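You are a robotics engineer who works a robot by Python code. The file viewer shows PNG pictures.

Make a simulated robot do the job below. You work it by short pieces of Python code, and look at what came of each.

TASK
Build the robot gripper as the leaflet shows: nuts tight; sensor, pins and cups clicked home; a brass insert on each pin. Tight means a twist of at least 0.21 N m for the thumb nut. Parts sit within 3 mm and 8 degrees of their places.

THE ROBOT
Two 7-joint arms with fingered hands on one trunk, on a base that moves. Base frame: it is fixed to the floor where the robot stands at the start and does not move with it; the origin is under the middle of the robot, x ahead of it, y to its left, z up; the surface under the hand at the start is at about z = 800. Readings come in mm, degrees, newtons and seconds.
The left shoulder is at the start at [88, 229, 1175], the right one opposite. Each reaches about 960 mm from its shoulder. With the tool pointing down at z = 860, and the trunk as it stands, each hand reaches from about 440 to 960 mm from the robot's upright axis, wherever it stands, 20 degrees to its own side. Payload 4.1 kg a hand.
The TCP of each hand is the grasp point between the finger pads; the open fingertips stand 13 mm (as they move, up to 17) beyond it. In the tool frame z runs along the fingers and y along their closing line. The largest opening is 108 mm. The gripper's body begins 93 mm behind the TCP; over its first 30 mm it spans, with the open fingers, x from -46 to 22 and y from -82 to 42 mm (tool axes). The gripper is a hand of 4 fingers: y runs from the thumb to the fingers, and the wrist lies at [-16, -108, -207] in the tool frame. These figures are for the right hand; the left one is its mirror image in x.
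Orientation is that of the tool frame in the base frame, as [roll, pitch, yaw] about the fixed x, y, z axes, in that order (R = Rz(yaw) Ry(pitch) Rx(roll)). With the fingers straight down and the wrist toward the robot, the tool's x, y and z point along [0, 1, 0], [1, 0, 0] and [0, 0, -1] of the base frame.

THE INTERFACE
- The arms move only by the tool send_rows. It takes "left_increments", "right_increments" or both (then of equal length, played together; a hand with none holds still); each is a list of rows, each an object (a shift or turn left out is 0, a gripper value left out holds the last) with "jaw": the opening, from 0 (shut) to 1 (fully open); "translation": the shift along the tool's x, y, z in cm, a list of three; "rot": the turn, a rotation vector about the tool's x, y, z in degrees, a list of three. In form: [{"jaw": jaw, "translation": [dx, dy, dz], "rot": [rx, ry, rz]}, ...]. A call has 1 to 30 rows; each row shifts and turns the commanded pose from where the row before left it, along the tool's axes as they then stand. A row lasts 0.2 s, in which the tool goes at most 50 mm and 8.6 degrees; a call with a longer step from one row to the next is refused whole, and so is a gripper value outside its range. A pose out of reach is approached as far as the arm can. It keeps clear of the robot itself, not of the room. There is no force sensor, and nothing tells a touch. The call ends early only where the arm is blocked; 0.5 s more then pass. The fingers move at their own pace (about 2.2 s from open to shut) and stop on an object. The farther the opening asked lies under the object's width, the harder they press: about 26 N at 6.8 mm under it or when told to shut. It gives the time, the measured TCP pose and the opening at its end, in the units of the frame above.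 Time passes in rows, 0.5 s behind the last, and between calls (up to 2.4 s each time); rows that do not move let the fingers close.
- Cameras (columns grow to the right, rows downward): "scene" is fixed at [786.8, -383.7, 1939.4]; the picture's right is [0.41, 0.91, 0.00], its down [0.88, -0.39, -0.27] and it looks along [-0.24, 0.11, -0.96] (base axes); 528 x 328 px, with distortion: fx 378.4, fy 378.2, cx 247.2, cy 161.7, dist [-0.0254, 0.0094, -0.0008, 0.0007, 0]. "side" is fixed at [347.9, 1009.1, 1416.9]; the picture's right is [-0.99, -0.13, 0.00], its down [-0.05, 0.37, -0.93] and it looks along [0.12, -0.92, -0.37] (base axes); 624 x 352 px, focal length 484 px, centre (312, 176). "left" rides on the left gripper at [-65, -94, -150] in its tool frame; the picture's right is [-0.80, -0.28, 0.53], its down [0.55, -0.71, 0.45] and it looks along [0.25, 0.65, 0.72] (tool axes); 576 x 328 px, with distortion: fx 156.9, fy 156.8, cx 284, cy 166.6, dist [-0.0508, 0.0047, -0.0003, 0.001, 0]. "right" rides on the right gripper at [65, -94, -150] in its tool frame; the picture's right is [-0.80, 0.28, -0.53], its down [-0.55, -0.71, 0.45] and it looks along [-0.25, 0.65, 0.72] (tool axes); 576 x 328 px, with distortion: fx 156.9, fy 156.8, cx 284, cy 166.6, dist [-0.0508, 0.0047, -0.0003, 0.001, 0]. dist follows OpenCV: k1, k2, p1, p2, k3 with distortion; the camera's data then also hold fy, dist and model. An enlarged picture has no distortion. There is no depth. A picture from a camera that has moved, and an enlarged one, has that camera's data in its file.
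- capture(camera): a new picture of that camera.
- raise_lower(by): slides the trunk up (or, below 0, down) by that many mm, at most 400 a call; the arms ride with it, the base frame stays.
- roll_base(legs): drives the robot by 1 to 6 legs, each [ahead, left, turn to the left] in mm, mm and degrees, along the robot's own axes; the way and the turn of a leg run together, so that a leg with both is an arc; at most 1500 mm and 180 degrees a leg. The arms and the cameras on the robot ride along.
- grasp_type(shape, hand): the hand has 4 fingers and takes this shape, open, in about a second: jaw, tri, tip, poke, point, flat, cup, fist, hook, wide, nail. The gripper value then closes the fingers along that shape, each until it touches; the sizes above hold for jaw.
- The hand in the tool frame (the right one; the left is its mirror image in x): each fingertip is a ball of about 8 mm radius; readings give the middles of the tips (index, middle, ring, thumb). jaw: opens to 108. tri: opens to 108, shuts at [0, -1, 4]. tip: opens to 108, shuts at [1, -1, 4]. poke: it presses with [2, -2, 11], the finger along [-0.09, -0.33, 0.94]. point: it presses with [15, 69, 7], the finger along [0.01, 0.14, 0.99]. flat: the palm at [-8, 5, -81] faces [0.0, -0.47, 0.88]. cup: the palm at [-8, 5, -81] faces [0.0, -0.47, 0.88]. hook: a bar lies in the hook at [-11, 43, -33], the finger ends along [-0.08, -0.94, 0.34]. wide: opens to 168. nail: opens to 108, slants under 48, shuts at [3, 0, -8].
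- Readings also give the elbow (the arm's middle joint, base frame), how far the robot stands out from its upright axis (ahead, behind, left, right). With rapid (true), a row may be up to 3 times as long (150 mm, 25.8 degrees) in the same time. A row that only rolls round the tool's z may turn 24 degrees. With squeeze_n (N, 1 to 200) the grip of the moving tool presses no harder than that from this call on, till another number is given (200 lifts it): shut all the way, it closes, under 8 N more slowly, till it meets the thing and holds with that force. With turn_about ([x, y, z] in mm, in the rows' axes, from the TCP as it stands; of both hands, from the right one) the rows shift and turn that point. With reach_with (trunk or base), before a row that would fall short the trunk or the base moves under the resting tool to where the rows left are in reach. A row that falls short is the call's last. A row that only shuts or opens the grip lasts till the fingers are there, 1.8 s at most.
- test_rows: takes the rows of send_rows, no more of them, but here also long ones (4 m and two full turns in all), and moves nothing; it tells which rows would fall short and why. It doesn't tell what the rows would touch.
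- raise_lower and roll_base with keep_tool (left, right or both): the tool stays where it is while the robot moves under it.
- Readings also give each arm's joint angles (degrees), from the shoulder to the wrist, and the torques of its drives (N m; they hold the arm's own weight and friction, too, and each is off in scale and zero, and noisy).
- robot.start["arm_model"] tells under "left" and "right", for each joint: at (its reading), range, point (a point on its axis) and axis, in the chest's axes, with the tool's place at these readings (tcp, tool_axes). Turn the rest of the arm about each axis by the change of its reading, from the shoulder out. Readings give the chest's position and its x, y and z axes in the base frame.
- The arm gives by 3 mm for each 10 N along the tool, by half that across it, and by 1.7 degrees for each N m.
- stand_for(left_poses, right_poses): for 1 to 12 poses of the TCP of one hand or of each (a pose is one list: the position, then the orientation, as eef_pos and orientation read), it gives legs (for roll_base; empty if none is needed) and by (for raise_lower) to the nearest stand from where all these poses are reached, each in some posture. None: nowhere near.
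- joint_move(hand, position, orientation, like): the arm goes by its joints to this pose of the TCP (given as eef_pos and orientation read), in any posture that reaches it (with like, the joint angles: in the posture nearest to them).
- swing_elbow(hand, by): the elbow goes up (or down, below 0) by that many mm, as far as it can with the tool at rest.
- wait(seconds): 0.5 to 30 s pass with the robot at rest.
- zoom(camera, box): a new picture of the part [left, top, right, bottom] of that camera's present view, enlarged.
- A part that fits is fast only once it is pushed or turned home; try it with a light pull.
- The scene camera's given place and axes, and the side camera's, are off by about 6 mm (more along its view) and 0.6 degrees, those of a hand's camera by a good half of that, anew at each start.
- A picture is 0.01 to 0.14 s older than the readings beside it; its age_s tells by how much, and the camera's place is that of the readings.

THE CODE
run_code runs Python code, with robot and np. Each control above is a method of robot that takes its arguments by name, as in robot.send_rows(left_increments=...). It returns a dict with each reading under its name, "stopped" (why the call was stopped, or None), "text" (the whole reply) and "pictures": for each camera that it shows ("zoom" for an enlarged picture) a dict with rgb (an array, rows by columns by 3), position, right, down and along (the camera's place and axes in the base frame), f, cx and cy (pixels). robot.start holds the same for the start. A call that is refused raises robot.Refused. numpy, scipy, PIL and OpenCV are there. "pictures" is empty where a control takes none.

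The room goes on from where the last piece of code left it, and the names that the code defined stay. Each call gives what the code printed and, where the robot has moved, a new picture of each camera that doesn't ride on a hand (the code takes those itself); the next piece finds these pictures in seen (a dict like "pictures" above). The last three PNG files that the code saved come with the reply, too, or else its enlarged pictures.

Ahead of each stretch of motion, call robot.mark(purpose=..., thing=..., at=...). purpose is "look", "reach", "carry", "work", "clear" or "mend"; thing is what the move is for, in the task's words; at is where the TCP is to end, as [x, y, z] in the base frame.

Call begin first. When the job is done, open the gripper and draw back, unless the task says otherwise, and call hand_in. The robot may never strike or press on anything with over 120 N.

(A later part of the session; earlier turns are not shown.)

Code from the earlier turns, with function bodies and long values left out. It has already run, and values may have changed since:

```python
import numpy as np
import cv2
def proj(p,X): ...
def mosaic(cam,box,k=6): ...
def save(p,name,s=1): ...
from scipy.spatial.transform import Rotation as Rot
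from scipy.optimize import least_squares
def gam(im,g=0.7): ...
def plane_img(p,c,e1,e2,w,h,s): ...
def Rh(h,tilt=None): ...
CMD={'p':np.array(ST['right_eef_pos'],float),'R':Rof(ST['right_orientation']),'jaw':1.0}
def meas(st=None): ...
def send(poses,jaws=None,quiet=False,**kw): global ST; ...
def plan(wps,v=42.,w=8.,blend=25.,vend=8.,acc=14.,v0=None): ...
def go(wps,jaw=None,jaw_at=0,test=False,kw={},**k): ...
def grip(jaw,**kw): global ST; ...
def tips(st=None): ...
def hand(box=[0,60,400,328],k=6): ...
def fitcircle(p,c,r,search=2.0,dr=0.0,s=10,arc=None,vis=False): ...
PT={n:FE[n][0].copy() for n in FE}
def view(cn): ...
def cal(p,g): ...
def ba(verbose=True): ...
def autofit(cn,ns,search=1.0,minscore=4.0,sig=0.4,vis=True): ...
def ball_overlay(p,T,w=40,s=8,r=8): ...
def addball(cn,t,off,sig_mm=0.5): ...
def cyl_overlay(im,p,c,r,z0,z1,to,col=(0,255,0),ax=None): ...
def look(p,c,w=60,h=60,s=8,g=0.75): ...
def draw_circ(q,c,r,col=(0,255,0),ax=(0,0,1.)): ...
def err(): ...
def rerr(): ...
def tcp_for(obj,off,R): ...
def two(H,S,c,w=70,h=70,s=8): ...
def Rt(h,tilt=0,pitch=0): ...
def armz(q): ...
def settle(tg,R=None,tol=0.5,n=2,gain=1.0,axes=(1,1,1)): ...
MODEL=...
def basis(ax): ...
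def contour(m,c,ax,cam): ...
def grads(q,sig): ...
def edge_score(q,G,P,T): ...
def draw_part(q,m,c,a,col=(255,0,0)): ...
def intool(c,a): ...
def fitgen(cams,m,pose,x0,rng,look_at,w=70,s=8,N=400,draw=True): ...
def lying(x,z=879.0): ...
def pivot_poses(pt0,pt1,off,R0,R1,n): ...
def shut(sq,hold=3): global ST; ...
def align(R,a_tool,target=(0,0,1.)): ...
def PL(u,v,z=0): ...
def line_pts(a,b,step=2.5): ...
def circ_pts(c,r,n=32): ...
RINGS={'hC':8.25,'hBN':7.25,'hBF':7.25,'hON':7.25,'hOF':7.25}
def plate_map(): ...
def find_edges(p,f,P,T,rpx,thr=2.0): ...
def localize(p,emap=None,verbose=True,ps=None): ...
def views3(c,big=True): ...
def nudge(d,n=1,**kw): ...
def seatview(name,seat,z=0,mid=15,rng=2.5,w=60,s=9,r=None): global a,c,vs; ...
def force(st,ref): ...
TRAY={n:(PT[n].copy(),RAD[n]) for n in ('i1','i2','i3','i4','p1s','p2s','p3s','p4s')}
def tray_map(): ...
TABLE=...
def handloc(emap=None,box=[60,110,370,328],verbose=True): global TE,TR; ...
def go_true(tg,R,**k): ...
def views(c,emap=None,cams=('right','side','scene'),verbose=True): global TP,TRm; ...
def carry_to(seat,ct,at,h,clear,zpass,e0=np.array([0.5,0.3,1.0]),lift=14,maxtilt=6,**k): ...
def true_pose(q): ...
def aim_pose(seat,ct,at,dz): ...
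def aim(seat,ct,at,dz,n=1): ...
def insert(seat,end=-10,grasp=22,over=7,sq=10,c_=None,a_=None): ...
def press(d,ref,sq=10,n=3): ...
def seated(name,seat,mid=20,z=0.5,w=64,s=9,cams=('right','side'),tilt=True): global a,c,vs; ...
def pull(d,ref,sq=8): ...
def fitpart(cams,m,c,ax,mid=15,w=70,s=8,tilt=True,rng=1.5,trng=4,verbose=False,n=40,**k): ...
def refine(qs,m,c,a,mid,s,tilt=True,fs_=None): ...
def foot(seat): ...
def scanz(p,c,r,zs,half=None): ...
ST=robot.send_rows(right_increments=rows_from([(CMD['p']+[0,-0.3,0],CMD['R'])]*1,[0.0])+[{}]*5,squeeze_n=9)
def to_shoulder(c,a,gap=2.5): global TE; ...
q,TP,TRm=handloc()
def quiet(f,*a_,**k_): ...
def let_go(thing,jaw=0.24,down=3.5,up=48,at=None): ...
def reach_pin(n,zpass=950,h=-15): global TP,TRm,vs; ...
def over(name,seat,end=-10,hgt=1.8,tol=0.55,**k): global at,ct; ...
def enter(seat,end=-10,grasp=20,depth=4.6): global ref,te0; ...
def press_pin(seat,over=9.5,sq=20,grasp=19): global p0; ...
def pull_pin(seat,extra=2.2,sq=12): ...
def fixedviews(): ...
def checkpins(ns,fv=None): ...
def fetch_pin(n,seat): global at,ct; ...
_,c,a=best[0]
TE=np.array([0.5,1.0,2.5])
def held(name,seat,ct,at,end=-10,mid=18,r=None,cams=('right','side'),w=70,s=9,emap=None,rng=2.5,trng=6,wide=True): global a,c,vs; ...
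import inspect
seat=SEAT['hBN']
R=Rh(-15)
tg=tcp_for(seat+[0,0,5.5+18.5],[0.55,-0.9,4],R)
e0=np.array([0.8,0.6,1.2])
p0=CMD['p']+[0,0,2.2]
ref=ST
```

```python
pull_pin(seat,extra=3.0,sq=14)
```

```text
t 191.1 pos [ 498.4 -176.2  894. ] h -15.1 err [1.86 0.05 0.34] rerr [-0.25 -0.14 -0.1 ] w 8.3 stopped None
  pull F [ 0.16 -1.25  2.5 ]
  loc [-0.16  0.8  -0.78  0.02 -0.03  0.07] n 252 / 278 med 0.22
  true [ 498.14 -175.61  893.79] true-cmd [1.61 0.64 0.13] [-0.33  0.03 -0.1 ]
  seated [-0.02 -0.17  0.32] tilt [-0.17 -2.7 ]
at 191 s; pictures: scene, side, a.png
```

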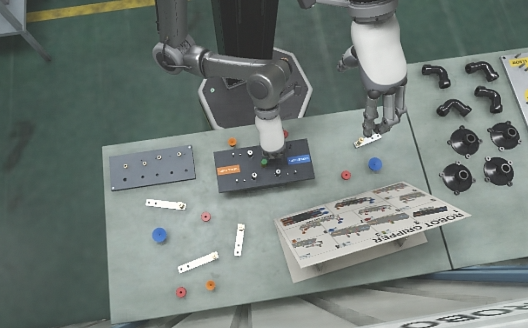

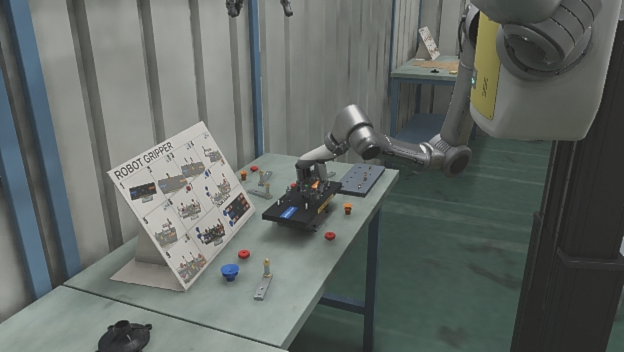

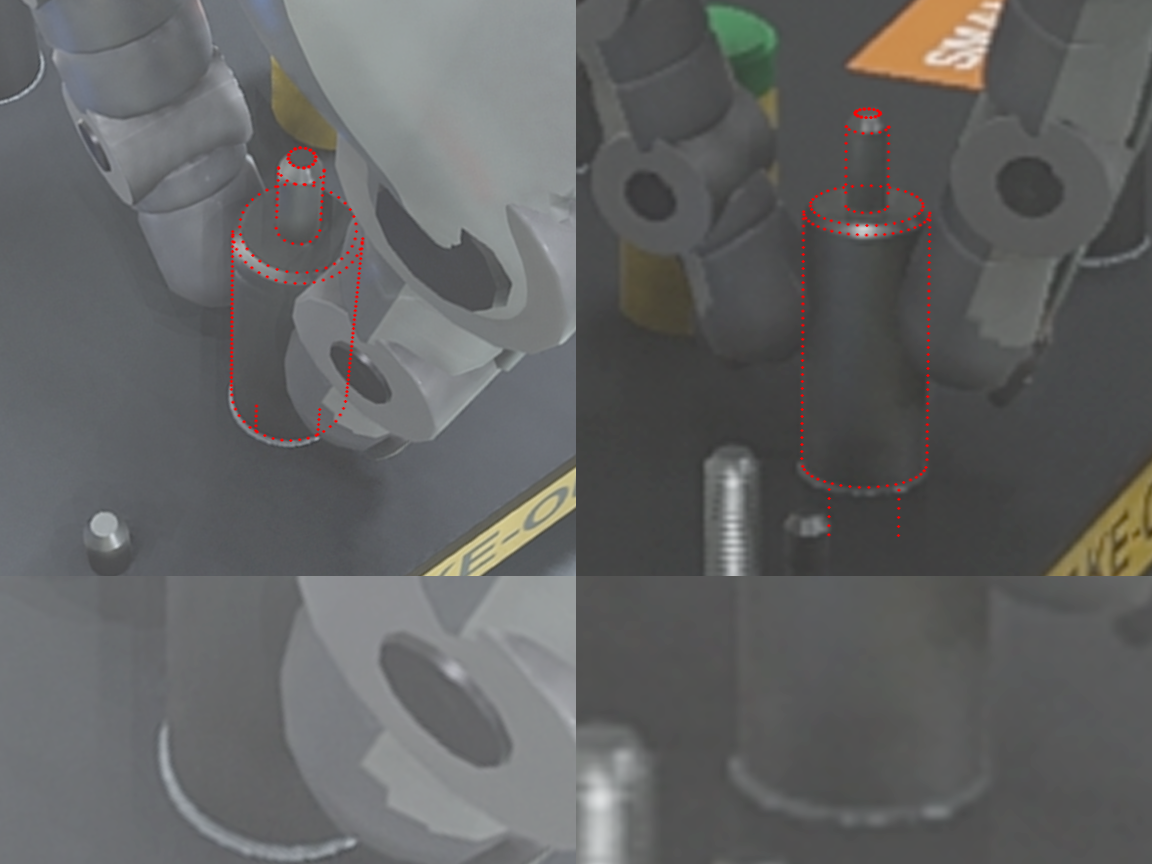

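```python
g=a*20.5
robot.mark(purpose="work",thing="pin",at=[float(v) for v in CMD['p']+[-g[0],-g[1],-5]])
nudge([-g[0]-0.2,-g[1],-5.5],n=2,quiet=True)
robot.mark(purpose="clear",thing="pin",at=[float(v) for v in CMD['p']+[0,0,60]])
p0=CMD['p']+[0,0,2.5]; send([(p0,CMD['R'])]*4,[0.24,None,None,None],quiet=True)
seated('pin',seat,z=0,mid=22); foot(seat); del RINGS['hBN']
```

```text
loc [-0.32 -0.05 -0.98  0.07 -0.07  0.  ] n 241 / 276 med 0.25
  true [ 497.45 -175.06  891.99] true-cmd [1.06 0.22 1.33] [-0.38 -0.04 -0.13]
  seated [ 0.01 -0.13  0.27] tilt [-0.9  -1.58]
at 193 s; pictures: scene, side, a.png
```

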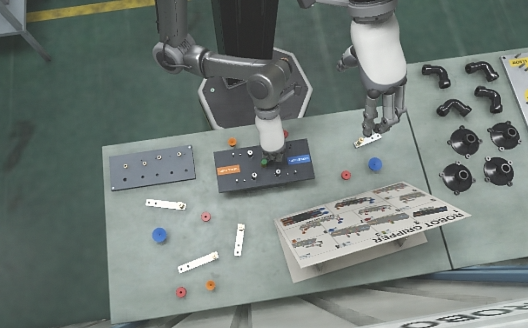

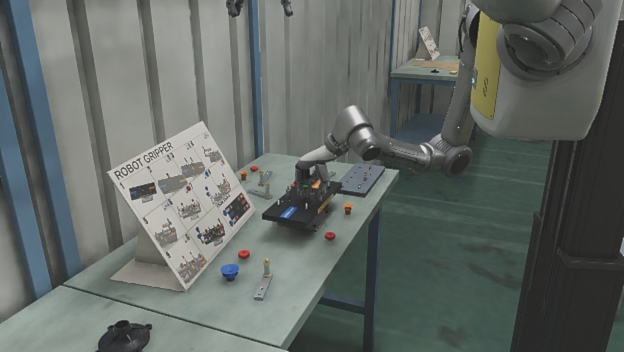

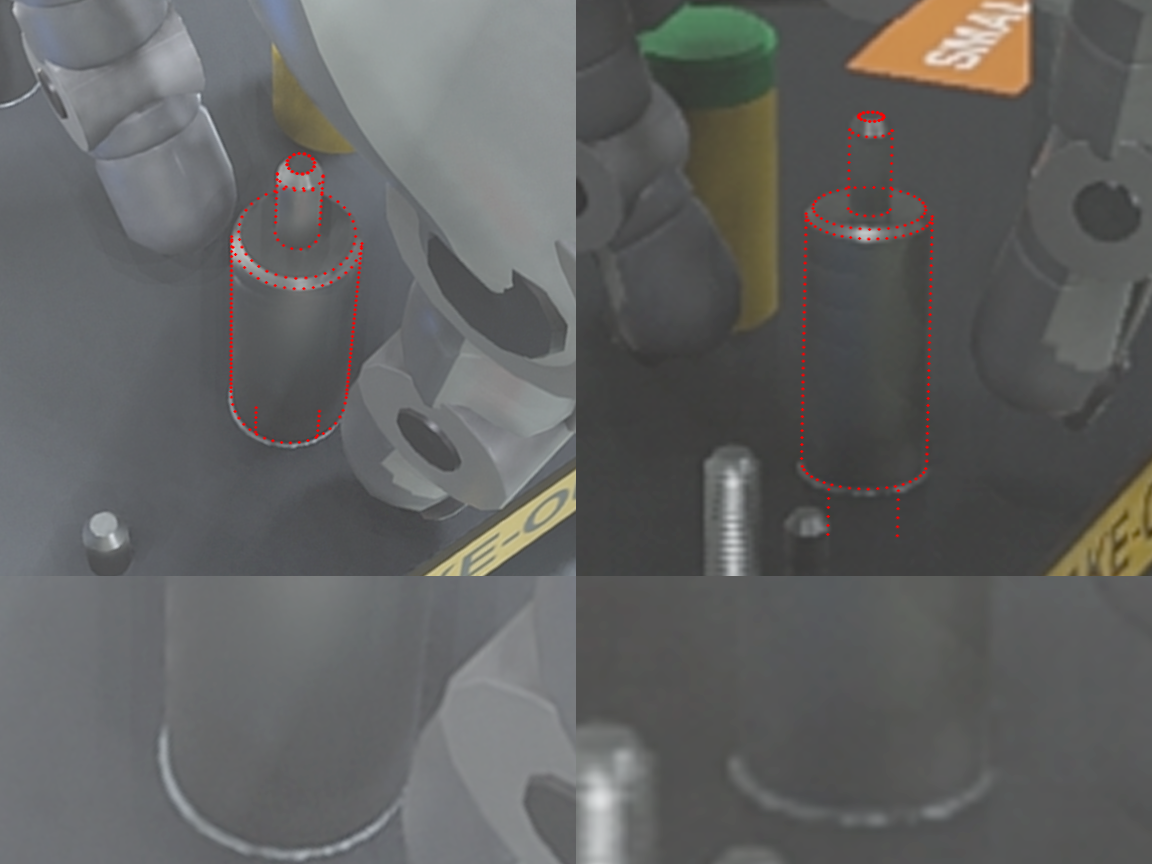

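```python
m=mosaic('side',[100,115,265,295]); save(m['rgb'],'leaf.png',1)
m2=cal(mosaic('scene',[130,180,260,310]),'scene'); save(m2['rgb'],'arms.png',1)
print(m['rgb'].shape,m2['rgb'].shape); print({k:np.round(v,1) for k,v in PT.items()})
```

```text
(1080, 990, 3) (787, 785, 3)
{'hBN': array([ 494.8, -174.5,  870.1]), 'hBF': array([ 561.8, -192.5,  870. ]), 'hON': array([ 476.9, -241.4,  870.1]), 'hOF': array([ 543.8, -259.4,  870.1]), 'hC': array([ 519.3, -216.9,  870. ]), 'n1': array([ 438.7, -108.7,  816.1]), 'n2': array([638.2,   9.9, 816.1]), 'n3': array([ 582.8, -433.5,  816. ]), 'n4': array([ 753.5, -578.4,  816.1]), 'L1a': array([ 472.5, -575.1,  809.8]), 'L1b': array([ 483.3, -557. ,  809.8]), 'L2a': array([ 694.1, -555.5,  809.8]), 'L2b': array([ 695. , -534.5,  809.8]), 'S1a': array([ 716.8, -387.8,  809.8]), 'S1b': array([ 698.9, -377. ,  809.8]), 'S2a': array([564.3, 165.3, 809.8]), 'S2b': array([563.8, 144.4, 809.8]), 'i1': array([ 371.7, -436. ,  827.9]), 'i2': array([ 356.7, -495.9,  827.9]), 'i3': array([ 356.7, -544. ,  827.9]), 'i4': array([ 340.7, -600.9,  827.9]), 'sen': array([ 377.2, -618.6,  848.6]), 'b1r': array([ 579.3, -577.1,  827.9]), 'b2r': array([645.1, 103.9, 827.9]), 'o1r': array([ 400.8, -269.6,  827.9]), 'o2r': array([ 769.3, -493.1,  827.9]), 'p1s': array([ 426.6, -435.2,  846.9]), 'p2s': array([ 414.9, -478.6,  846.9]), 'p3s': array([ 403.2, -522.1,  846.9]), 'p4s': array([ 391.5, -565.5,  846.9]), 'L1t': array([ 523.9, -489. ,  853.3]), 'L2t': array([ 699.2, -456.3,  852.2]), 'S1t': array([ 657.2, -352.4,  851.7]), 'S2t': array([563.2,  94.7, 852.4]), 'b1': array([ 579.7, -578.8,  820. ]), 'b2': array([646.3, 104.1, 819.9]), 'cBF': array([615.8, -96.3, 870. ]), 'cBN': array([496.5, -64.3, 870. ]), 'cOF': array([ 541.9, -369.6,  870.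 ]), 'cON': array([ 422.9, -337.8,  870. ]), 'dBF': array([ 574.5, -165.6,  877.6]), 'dBN': array([ 497.3, -144.9,  877.9]), 'dOF': array([ 541.3, -289.2,  877.5]), 'dON': array([ 464.1, -268.5,  877.5]), 'o1': array([ 400.9, -270. ,  820.1]), 'o2': array([ 770.2, -494.8,  819.9]), 'p1': array([ 426.7, -436.1,  856.5]), 'p2': array([ 414.9, -479.7,  856.6]), 'p3': array([ 402.9, -523.1,  856.7]), 'p4': array([ 391.2, -566.8,  856.1]), 'sBF': array([ 579.9, -145.3,  893.5]), 'sBN': array([ 502.7, -124.6,  893.5]), 'sOF': array([ 535.7, -309.4,  893.5]), 'sON': array([ 458.7, -288.7,  893.5]), 'tA': array([ 358.8, -398.4,  816.7]), 'tB': array([ 387.4, -660.3,  817. ])}
at 193 s; pictures: leaf.png, arms.png
```

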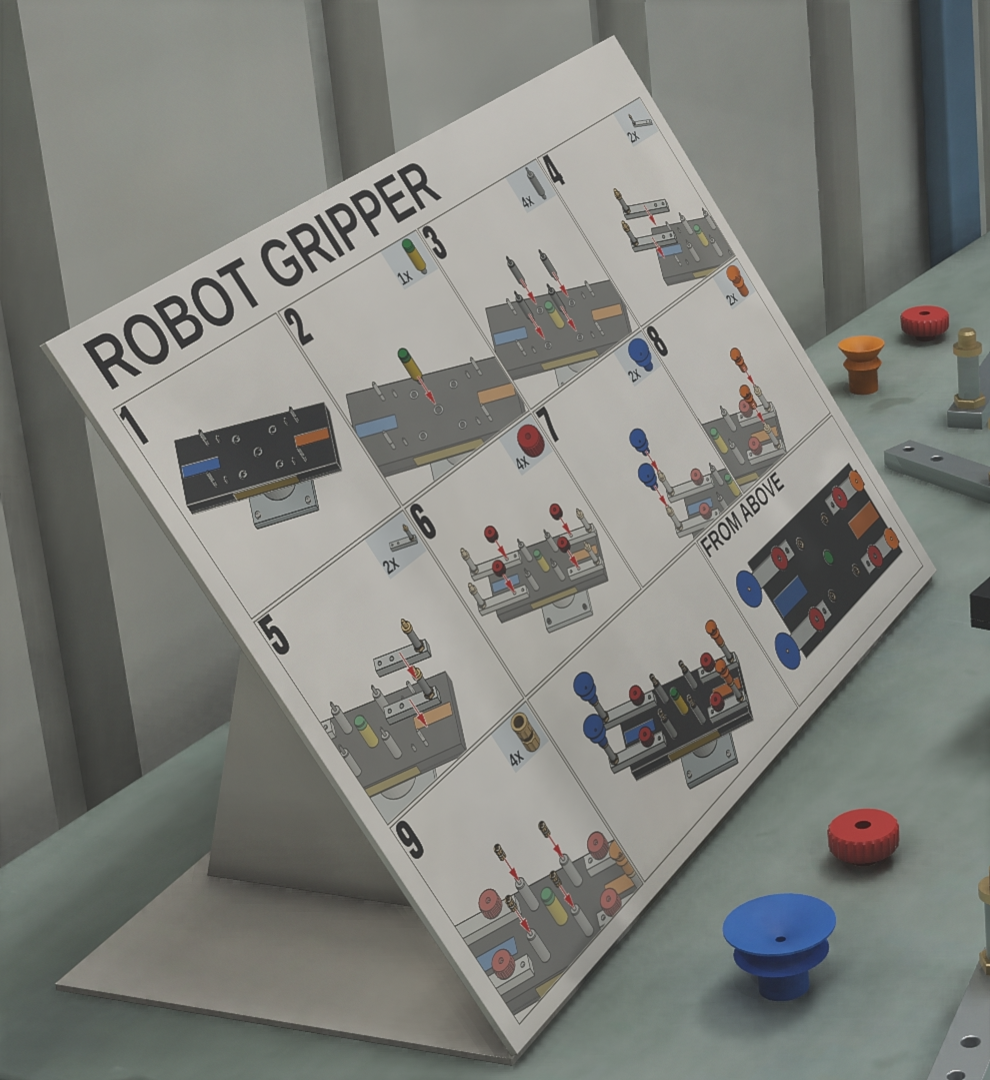

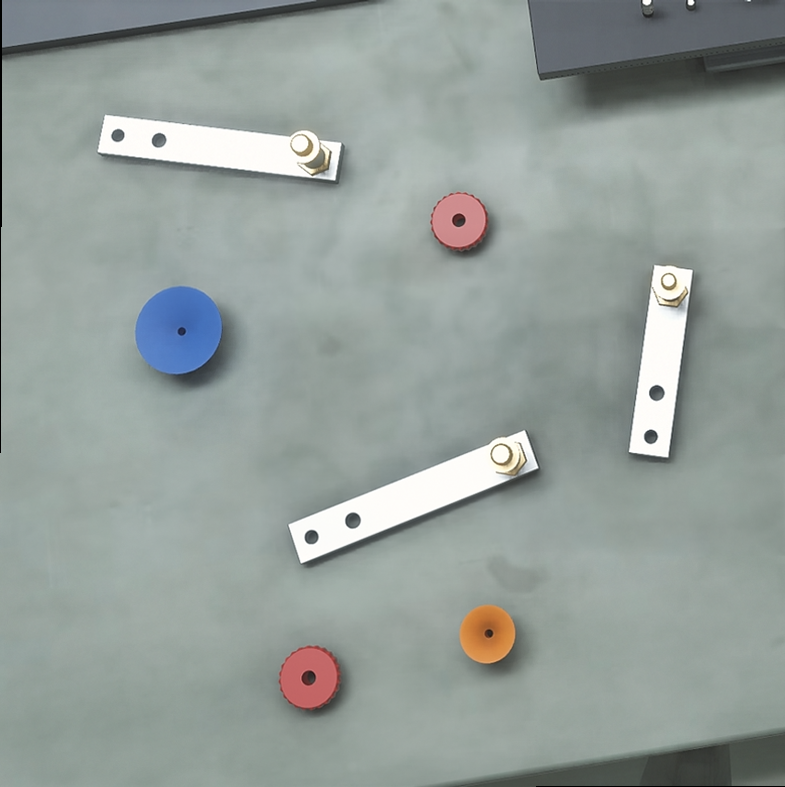

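```python
def armframe(n):
    a_,b_=PT[n+'a'],PT[n+'b']; x=b_-a_; x[2]=0; x/=np.linalg.norm(x); return b_.copy(),np.array([x,np.cross([0,0,1.],x),[0,0,1.]]).T
def grid(im,w,h,s,x0,y0,step=10):
    im=im.copy()
    for x in np.arange(np.ceil((x0-w/2)/step)*step,x0+w/2,step):
        u=int((x-x0+w/2)*s); cv2.line(im,(u,0),(u,10),(255,0,0),1); cv2.putText(im,'%d'%x,(u-8,22),0,0.4,(255,0,0),1)
    for y in np.arange(np.ceil((y0-h/2)/5)*5,y0+h/2,5):
        v=int((y0+h/2-y)*s); cv2.line(im,(0,v),(10,v),(255,0,0),1); cv2.putText(im,'%d'%y,(12,v+4),0,0.4,(255,0,0),1)
    return im
out=[]
for n in ('L1','L2','S1'):
    o,Rr=armframe(n); out.append(grid(plane_img(m2,o+Rr[:,0]*32,Rr[:,0],-Rr[:,1],140,36,8),140,36,8,32,0))
save(np.vstack(out),'a.png')
m3=cal(mosaic('side',[240,250,290,305]),'side'); o,Rr=armframe('S2'); pc=o+Rr[:,0]*50
d=pc-m3['position']; d[2]=0; d/=np.linalg.norm(d); e1=np.cross(d,[0,0,1.])
save(grid(gam(plane_img(m3,pc+[0,0,18],e1,[0,0,-1.],50,70,14),0.8),50,70,14,0,18,5),'b.png')
```

```text
at 193 s; pictures: a.png, b.png
```

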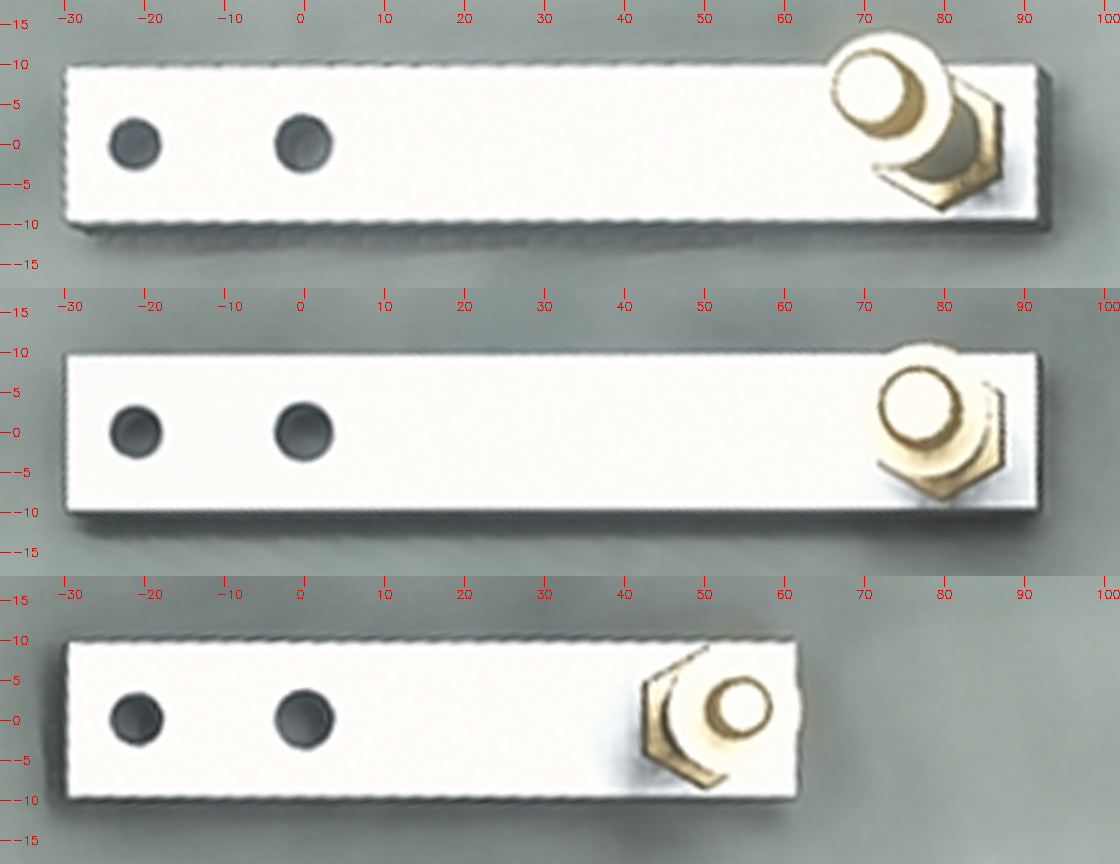

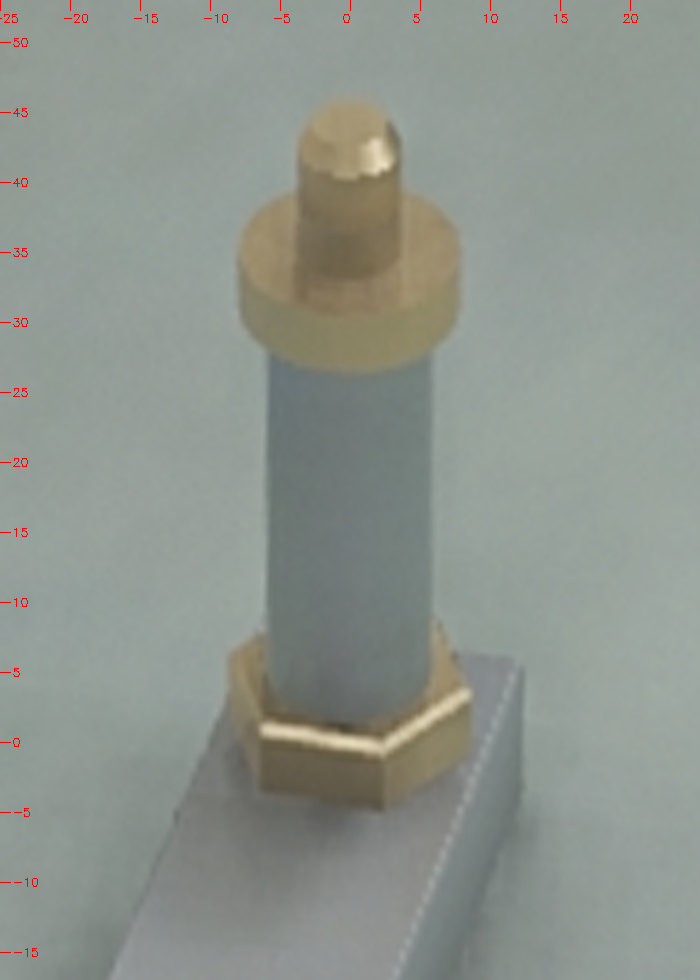

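```python
MODEL['post']=dict(seg=[(6,6,29,6),(31,8,35,8),(36,3.8,42.3,3.8)],circ=[(35,8),(31,8,'f'),(44,2.7),(35,3.8,'f')])
def armmodel(L,o,R,cam):
    C=np.array([[-30,-9.95],[L+11.9,-9.95],[L+11.9,9.95],[-30,9.95]]); cb=R.T@(cam-o); E=[]; vis=[]
    for i in range(4):
        p,q=C[i],C[(i+1)%4]; t=(q-p)/np.linalg.norm(q-p); nrm=np.array([t[1],-t[0]]); v=(cb[:2]-p)@nrm/np.linalg.norm(cb-np.r_[p,0])>0.12; vis.append(v)
        E.append(line_pts(np.r_[p,0],np.r_[q,0],1.0))
        if v: E.append(line_pts(np.r_[p,-8.9],np.r_[q,-8.9],1.5))
    for i in range(4):
        if vis[i] or vis[i-1]: E.append(line_pts(np.r_[C[i],-0.5],np.r_[C[i],-8.5],1.0))
    E+=[circ_pts(np.array([0,0,0.]),3.6,28),circ_pts(np.array([-21,0,0.]),3.2,24)]
    P=np.vstack([e[0] for e in E])@R.T+o; T=np.vstack([e[1] for e in E])@R.T
    P2,T2=contour(MODEL['post'],o+R[:,0]*L,R[:,2],cam)
    return np.vstack([P,P2]),np.vstack([T,T2])
def fitarm(cams,L,o,R,rng=(2,2,2,2,2,2),free=(1,1,1,1,1,1),s=6,w=170,h=120,N=250,name='a.png',extra=None,mask=None,ns=10):
    mid=np.array([(L-18)/2,0,6.]); cm=o+R@mid; qs=[look(v,cm,w,h,s) for v in cams]; free=np.array(free,bool); rng=np.array(rng,float)*free
    def pose(x):
        R2=R@Rot.from_rotvec(np.radians(x[3:])).as_matrix(); return cm+R@x[:3]-R2@mid,R2
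    B=[]
    for i,q in enumerate(qs):
        P,T=armmodel(L,o,R,q['position']); k=np.ones(len(P),bool) if mask is None else mask(q,P); B.append(((P[k]-o)@R,T[k]@R))
    G1=[grads(q,s*0.45) for q in qs]; G2=[grads(q,s*0.17) for q in qs]
    F=[cv2.GaussianBlur(np.sqrt(q['rgb'].astype(np.float32)+5)*8,(0,0),s*0.17) for q in qs]
    def sc(x,Gs):
        o2,R2=pose(x); return sum(edge_score(q,G,b[0]@R2.T+o2,b[1]@R2.T) for q,G,b in zip(qs,Gs,B))
    X=np.random.RandomState(0).uniform(-1,1,(N,6))*rng; X[0]=0; v=np.array([sc(x,G1) for x in X]); res=[]
    for x in [X[0]]+list(X[np.argsort(-v)[:ns]]):
        x=x.copy()
        for rmm,fs in ((1.6,.4),(.8,.2),(.45,.12)):
            o2,R2=pose(x); M=[find_edges(q,f,b[0]@R2.T+o2,b[1]@R2.T,max(2,int(rmm*s))) for q,f,b in zip(qs,F,B)]
            def rs(y):
                z=np.zeros(6); z[free]=y; o3,R3=pose(z)
                return np.concatenate([((proj(q,b[0][m[0]]@R3.T+o3)-m[1][m[0]])*m[2][m[0]]).sum(1)/s for q,b,m in zip(qs,B,M)])
            x[free]=least_squares(rs,x[free],loss='cauchy',f_scale=fs,max_nfev=12).x
        res.append((sc(x,G2),x))
    res.sort(key=lambda r:-r[0]); o2,R2=pose(res[0][1])
    print('  armfit',[int(r[0]) for r in res],'d',res[0][1])
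    for q,b in zip(qs,B):
        for u in proj(q,b[0]@R2.T+o2): cv2.circle(q['rgb'],(int(u[0]*16),int(u[1]*16)),12,(255,0,0),-1,cv2.LINE_AA,4)
        if extra: extra(q)
    if name: save(np.vstack([q['rgb'] for q in qs]),name)
    return o2,R2
ARM={}
for n,L in (('L1',80),('L2',80),('S1',50)):
    o,Rr=armframe(n); ARM[n]=fitarm([m2],L,o,Rr,rng=(.5,.5,0,0,0,1),free=(1,1,0,0,0,1),N=20,ns=2,name=n+'.png',h=70); print(n,ARM[n][0],np.degrees(np.arctan2(ARM[n][1][1,0],ARM[n][1][0,0])))
```

```text
  armfit [1785, 1785, 1784] d [-0.11  0.14  0.    0.    0.    0.12]
L1 [ 483.14 -557.08  809.79] 59.39799034777823
  armfit [1629, 1629, 1629] d [-0.01 -0.04  0.    0.    0.   -0.13]
L2 [ 694.92 -534.48  809.79] 87.43036026394924
  armfit [1861, 1861, 1859] d [0.09 0.14 0.   0.   0.   0.22]
S1 [ 698.75 -376.99  809.78] 149.039610149459
at 193 s; pictures: L1.png, L2.png, S1.png
```

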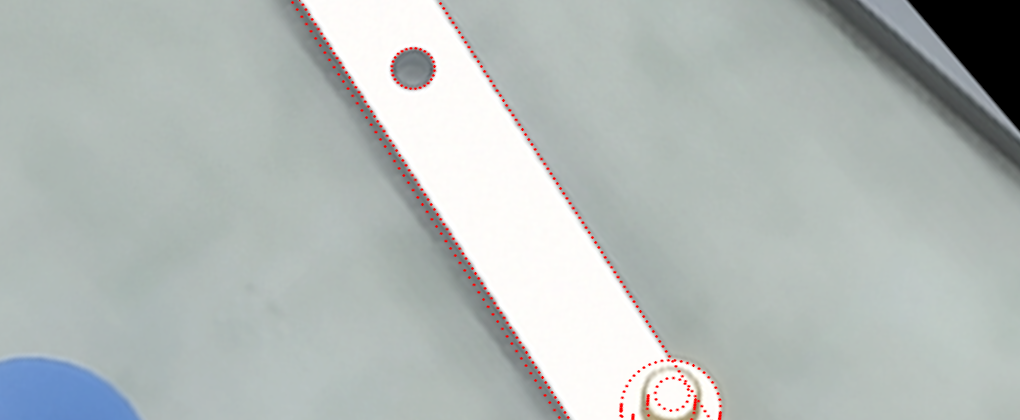

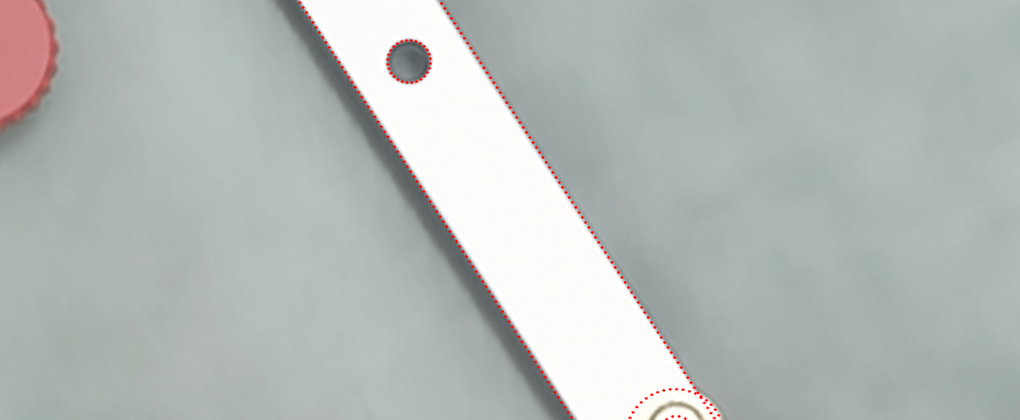

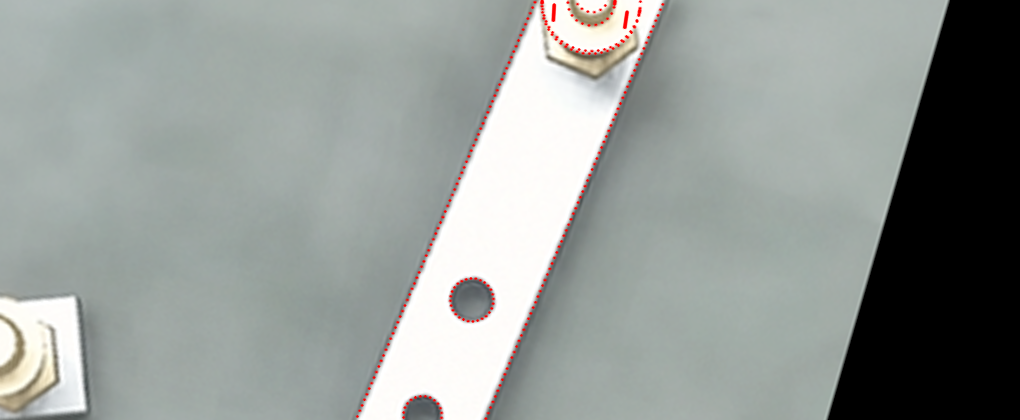

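```python
def armdir(R): return np.degrees(np.arctan2(R[1,0],R[0,0]))
o,Ra=ARM['L1']; GX=44; h=armdir(Ra)-90; gp=o+Ra[:,0]*GX; hov=np.r_[gp[:2],858.]
p0=CMD['p'].copy()
robot.mark(purpose="clear",thing="pin",at=[float(p0[0]),float(p0[1]-25),958.])
go([(p0+[0,0,48],None),(p0+[0,-25,68],None)],v=30,v0=8,vend=12,acc=12,blend=14)
robot.mark(purpose="reach",thing="long arm",at=[float(gp[0]),float(gp[1]),814.])
ST=robot.grasp_type(shape='tri',hand='right'); CMD['jaw']=1; print(ST['right_fingertips'])
wp=[(np.r_[gp[0],-420,955],Rh(h)),(np.r_[gp[:2],905],None),(hov,None)]
go(wp,jaw=0.33,test=True,v=46,blend=[50,25])
go(wp,jaw=0.33,v=46,blend=[50,25])
print(ST['right_fingertips'],ST['right_joint angles'],ST['right_elbow'])
```

```text
t 194.8 pos [ 497.4 -200.1  960.3] h -15.0 err [1.   0.18 1.64] rerr [-0.12 -0.07  0.  ] w 26.4 stopped None
[[7.9, 60.3, 3.8], [-10.8, 58.4, 4.2], [-27.1, -7.5, -60.6], [-7.1, -59.4, 2.3]]
12 every row is in reach
right fingertips at the last pose, as now bent (base frame): [[563.0, -542.0, 856.0], [551.0, -557.0, 856.0], [485.0, -538.0, 920.0], [450.0, -494.0, 858.0]]
 t 198.5 pos [ 508.3 -518.6  859.1] h -30.7 err [2.76 0.61 1.1 ] rerr [ 0.12 -0.19 -0.1 ] w 36.8 stopped None
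[[9.1, 24.8, 4.0], [-10.6, 25.7, 3.7], [-27.1, -7.5, -60.6], [-1.3, -25.7, 2.8]] [-4.7, 31.8, -0.1, 106.3, 8.9, -69.9, 40.4] [68.2, -444.4, 1015.1]
at 198 s; pictures: scene, side
```

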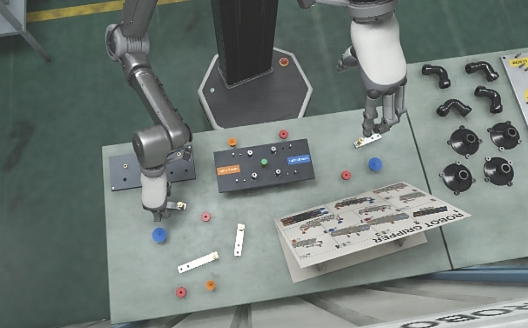

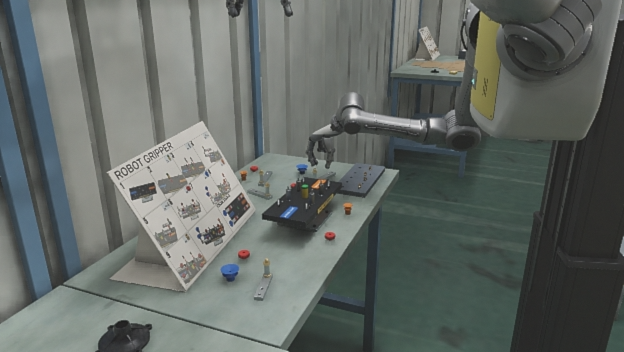

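```python
ARML={'L1':80,'L2':80,'S1':50,'S2':50}; ARM['S2']=armframe('S2'); ONTABLE={'L1','L2','S1','S2'}
def table_map():
    cam=meas()[0]+meas()[1]@np.array([65,-94,-150.])
    E=[circ_pts(c_,r,40) for c_,r in TRAY.values()]+[circ_pts(c_,r,48 if r>10 else 24) for n,(c_,r) in TABLE.items() if n[0] not in 'LS']
    for n in ONTABLE: E.append(armmodel(ARML[n],*ARM[n],cam))
    return np.vstack([e[0] for e in E]),np.vstack([e[1] for e in E])
q,TP,TRm=handloc(table_map())
def showmap(q,emap,c,w=200,h=150,s=5,name='a.png'):
    v=look(q,c,w,h,s); P=emap[0]; P=P[(P-v['position'])@v['along']>30]
    for u in proj(v,P):
        if abs(u[0])<3000 and abs(u[1])<3000: cv2.circle(v['rgb'],(int(u[0]*16),int(u[1]*16)),12,(255,0,0),-1,cv2.LINE_AA,4)
    save(v['rgb'],name)
showmap(q,table_map(),gp+[0,0,20])
print(TRm.T@(gp-TP))
```

```text
loc [-0.1   0.24  0.84  0.    0.01 -0.07] n 549 / 655 med 0.67
  true [ 508.37 -519.4   860.14] true-cmd [ 2.83 -0.2   2.14] [ 0.09 -0.21 -0.13]
[-1.45 -2.66 50.34]
at 198 s; pictures: a.png
```

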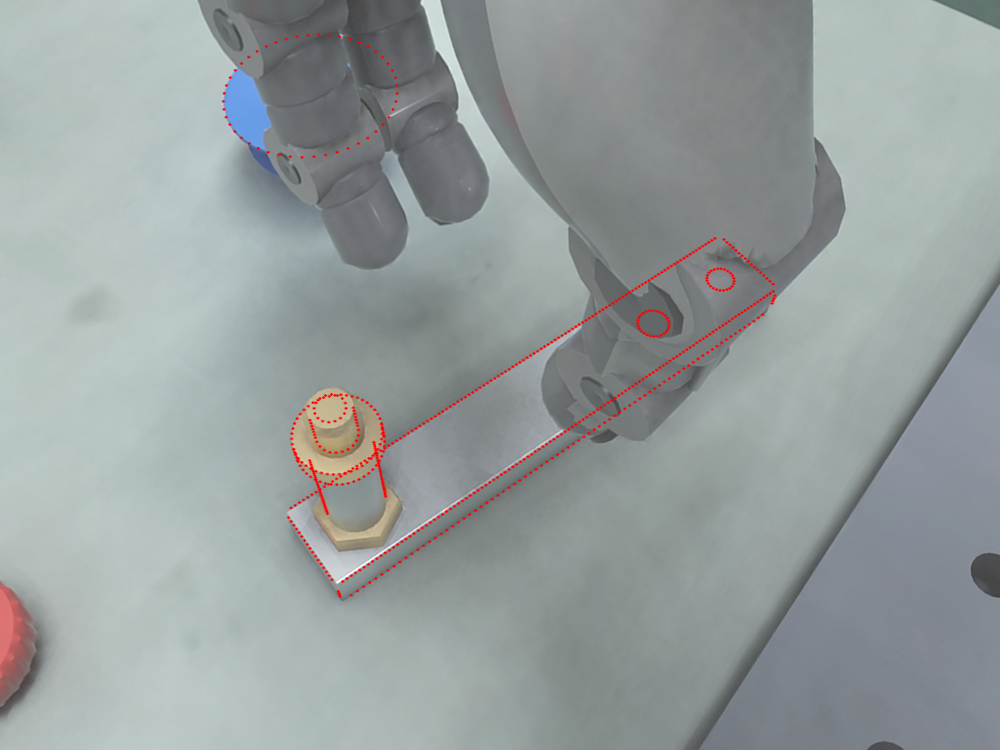

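```python
v=look(q,o+Ra[:,0]*78+[0,0,16],60,70,14); im0=v['rgb'].copy()
P,T=armmodel(80,o,Ra,v['position'])
for u in proj(v,P): cv2.circle(v['rgb'],(int(u[0]*16),int(u[1]*16)),14,(255,0,0),-1,cv2.LINE_AA,4)
save(np.hstack([im0,v['rgb']]),'a.png')
```

```text
at 198 s; pictures: a.png
```

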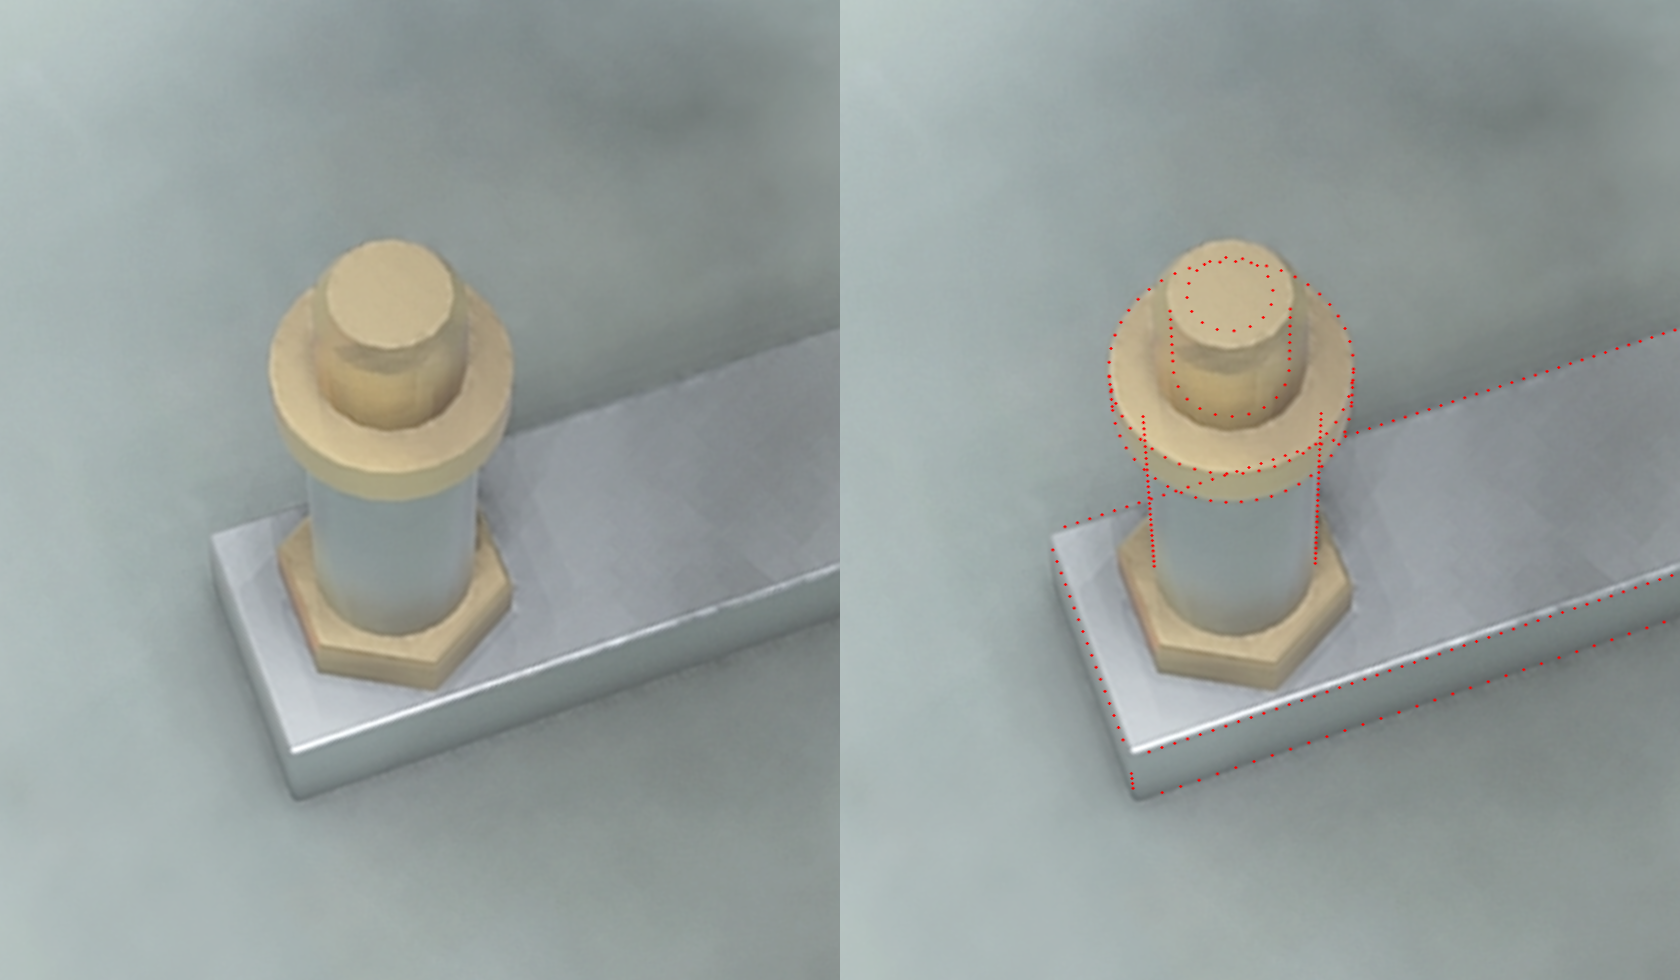

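```python
MODEL['post50']=MODEL['post']
MODEL['post80']=dict(seg=[(6,6,26,6),(31,8,35,8),(36,4.85,42.3,4.85)],circ=[(35,8,'f'),(31.1,8,'f'),(44,3.9),(35,4.85,'f')])
_am=inspect.getsource(armmodel).replace("MODEL['post']","MODEL['post%d'%L]"); exec(_am)
R=Rh(h); tg=np.r_[gp[:2],813.6]-R@[0,-0.5,0]
go_true(tg,R,v=16); ref=ST
q,TP,TRm=handloc(table_map()); print(TRm.T@(gp-TP))
v=look(q,gp+[0,0,8],110,80,9); save(v['rgb'],'a.png')
```

```text
t 200.0 pos [ 506.  -519.2  813.1] h -30.7 err [2.87 0.07 1.64] rerr [-0.17 -0.06 -0.23] w 37.1 stopped None
  loc [-0.76 -0.21 -0.32 -0.07 -0.13 -0.07] n 249 / 337 med 0.51
  true [ 505.15 -519.53  813.75] true-cmd [ 2.02 -0.27  2.29] [-0.29 -0.14 -0.29]
[0.5  0.15 3.96]
at 200 s; pictures: scene, side, a.png
```

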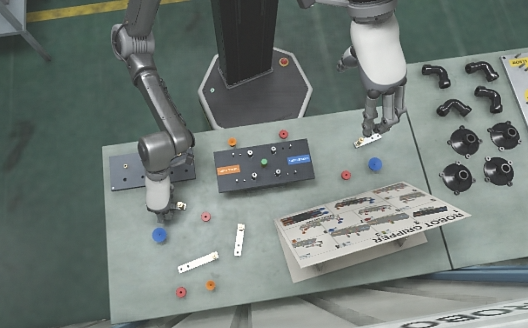

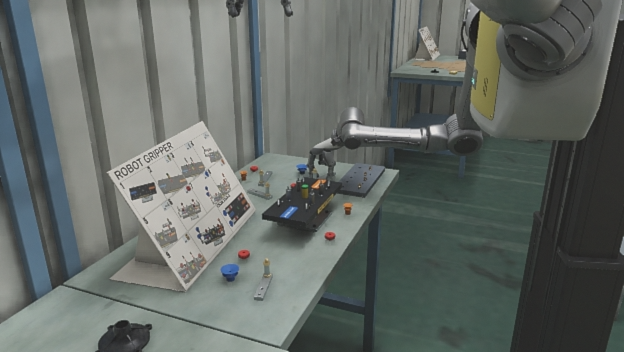

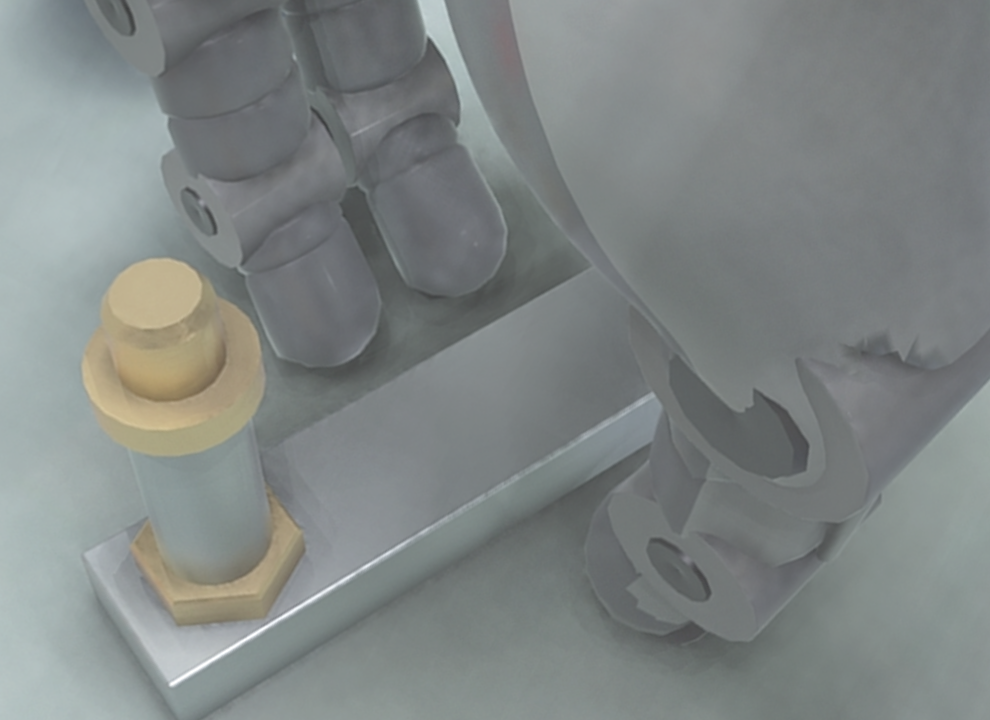

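```python
nudge([0,0,-1.5]); print(force(ST,ref))
shut(14,4); print(force(ST,ref))
ONTABLE.discard('L1')
def handmask(q,P):
    """drop model points that the thumb and its base hide from the hand camera"""
    if np.linalg.norm(q['position']-TP)>300: return np.ones(len(P),bool)
    t=(P-TP)@TRm; return t[:,0]>np.where(t[:,1]>0,-14,-2)
vs=views(gp,table_map(),('right','scene'))
o1,R1=fitarm(vs,80,o,Ra,rng=(1,2,1,4,1,2),mask=handmask,h=130,w=150)
print(o1-o,np.degrees(Rot.from_matrix(Ra.T@R1).as_rotvec()))
```

```text
t 200.4 pos [ 506.2 -519.7  812.9] h -30.7 err [ 3.07 -0.43  2.94] rerr [-0.22 -0.15 -0.23] w 37.1 stopped None
[-0.18  0.99 -1.63]
shut t 201.9 pos [ 506.3 -519.4  813.5] h -30.7 err [ 3.17 -0.13  3.54] rerr [-0.12  0.02 -0.23] w 15.6 stopped None
  tips [[10.2, 12.6, 4.4], [-10.3, 13.4, 4.3], [-27.1, -7.5, -60.6], [-1.3, -22.3, 3.0]]
[-0.84  1.38 -3.48]
  loc [-0.48 -0.39  0.23 -0.    0.03 -0.04] n 40 / 45 med 0.46
  true [ 505.69 -519.91  813.64] true-cmd [ 2.56 -0.64  3.68] [-0.11 -0.01 -0.21]
  armfit [2619, 2613, 2584, 2561, 2257, 2243, 2220, 2134, 2072, 1939, 1651] d [ 0.11  3.42  0.44 -0.07  0.15  1.37]
[-2.25  1.45  0.52] [-0.07  0.15  1.37]
at 202 s; pictures: scene, side, a.png
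```

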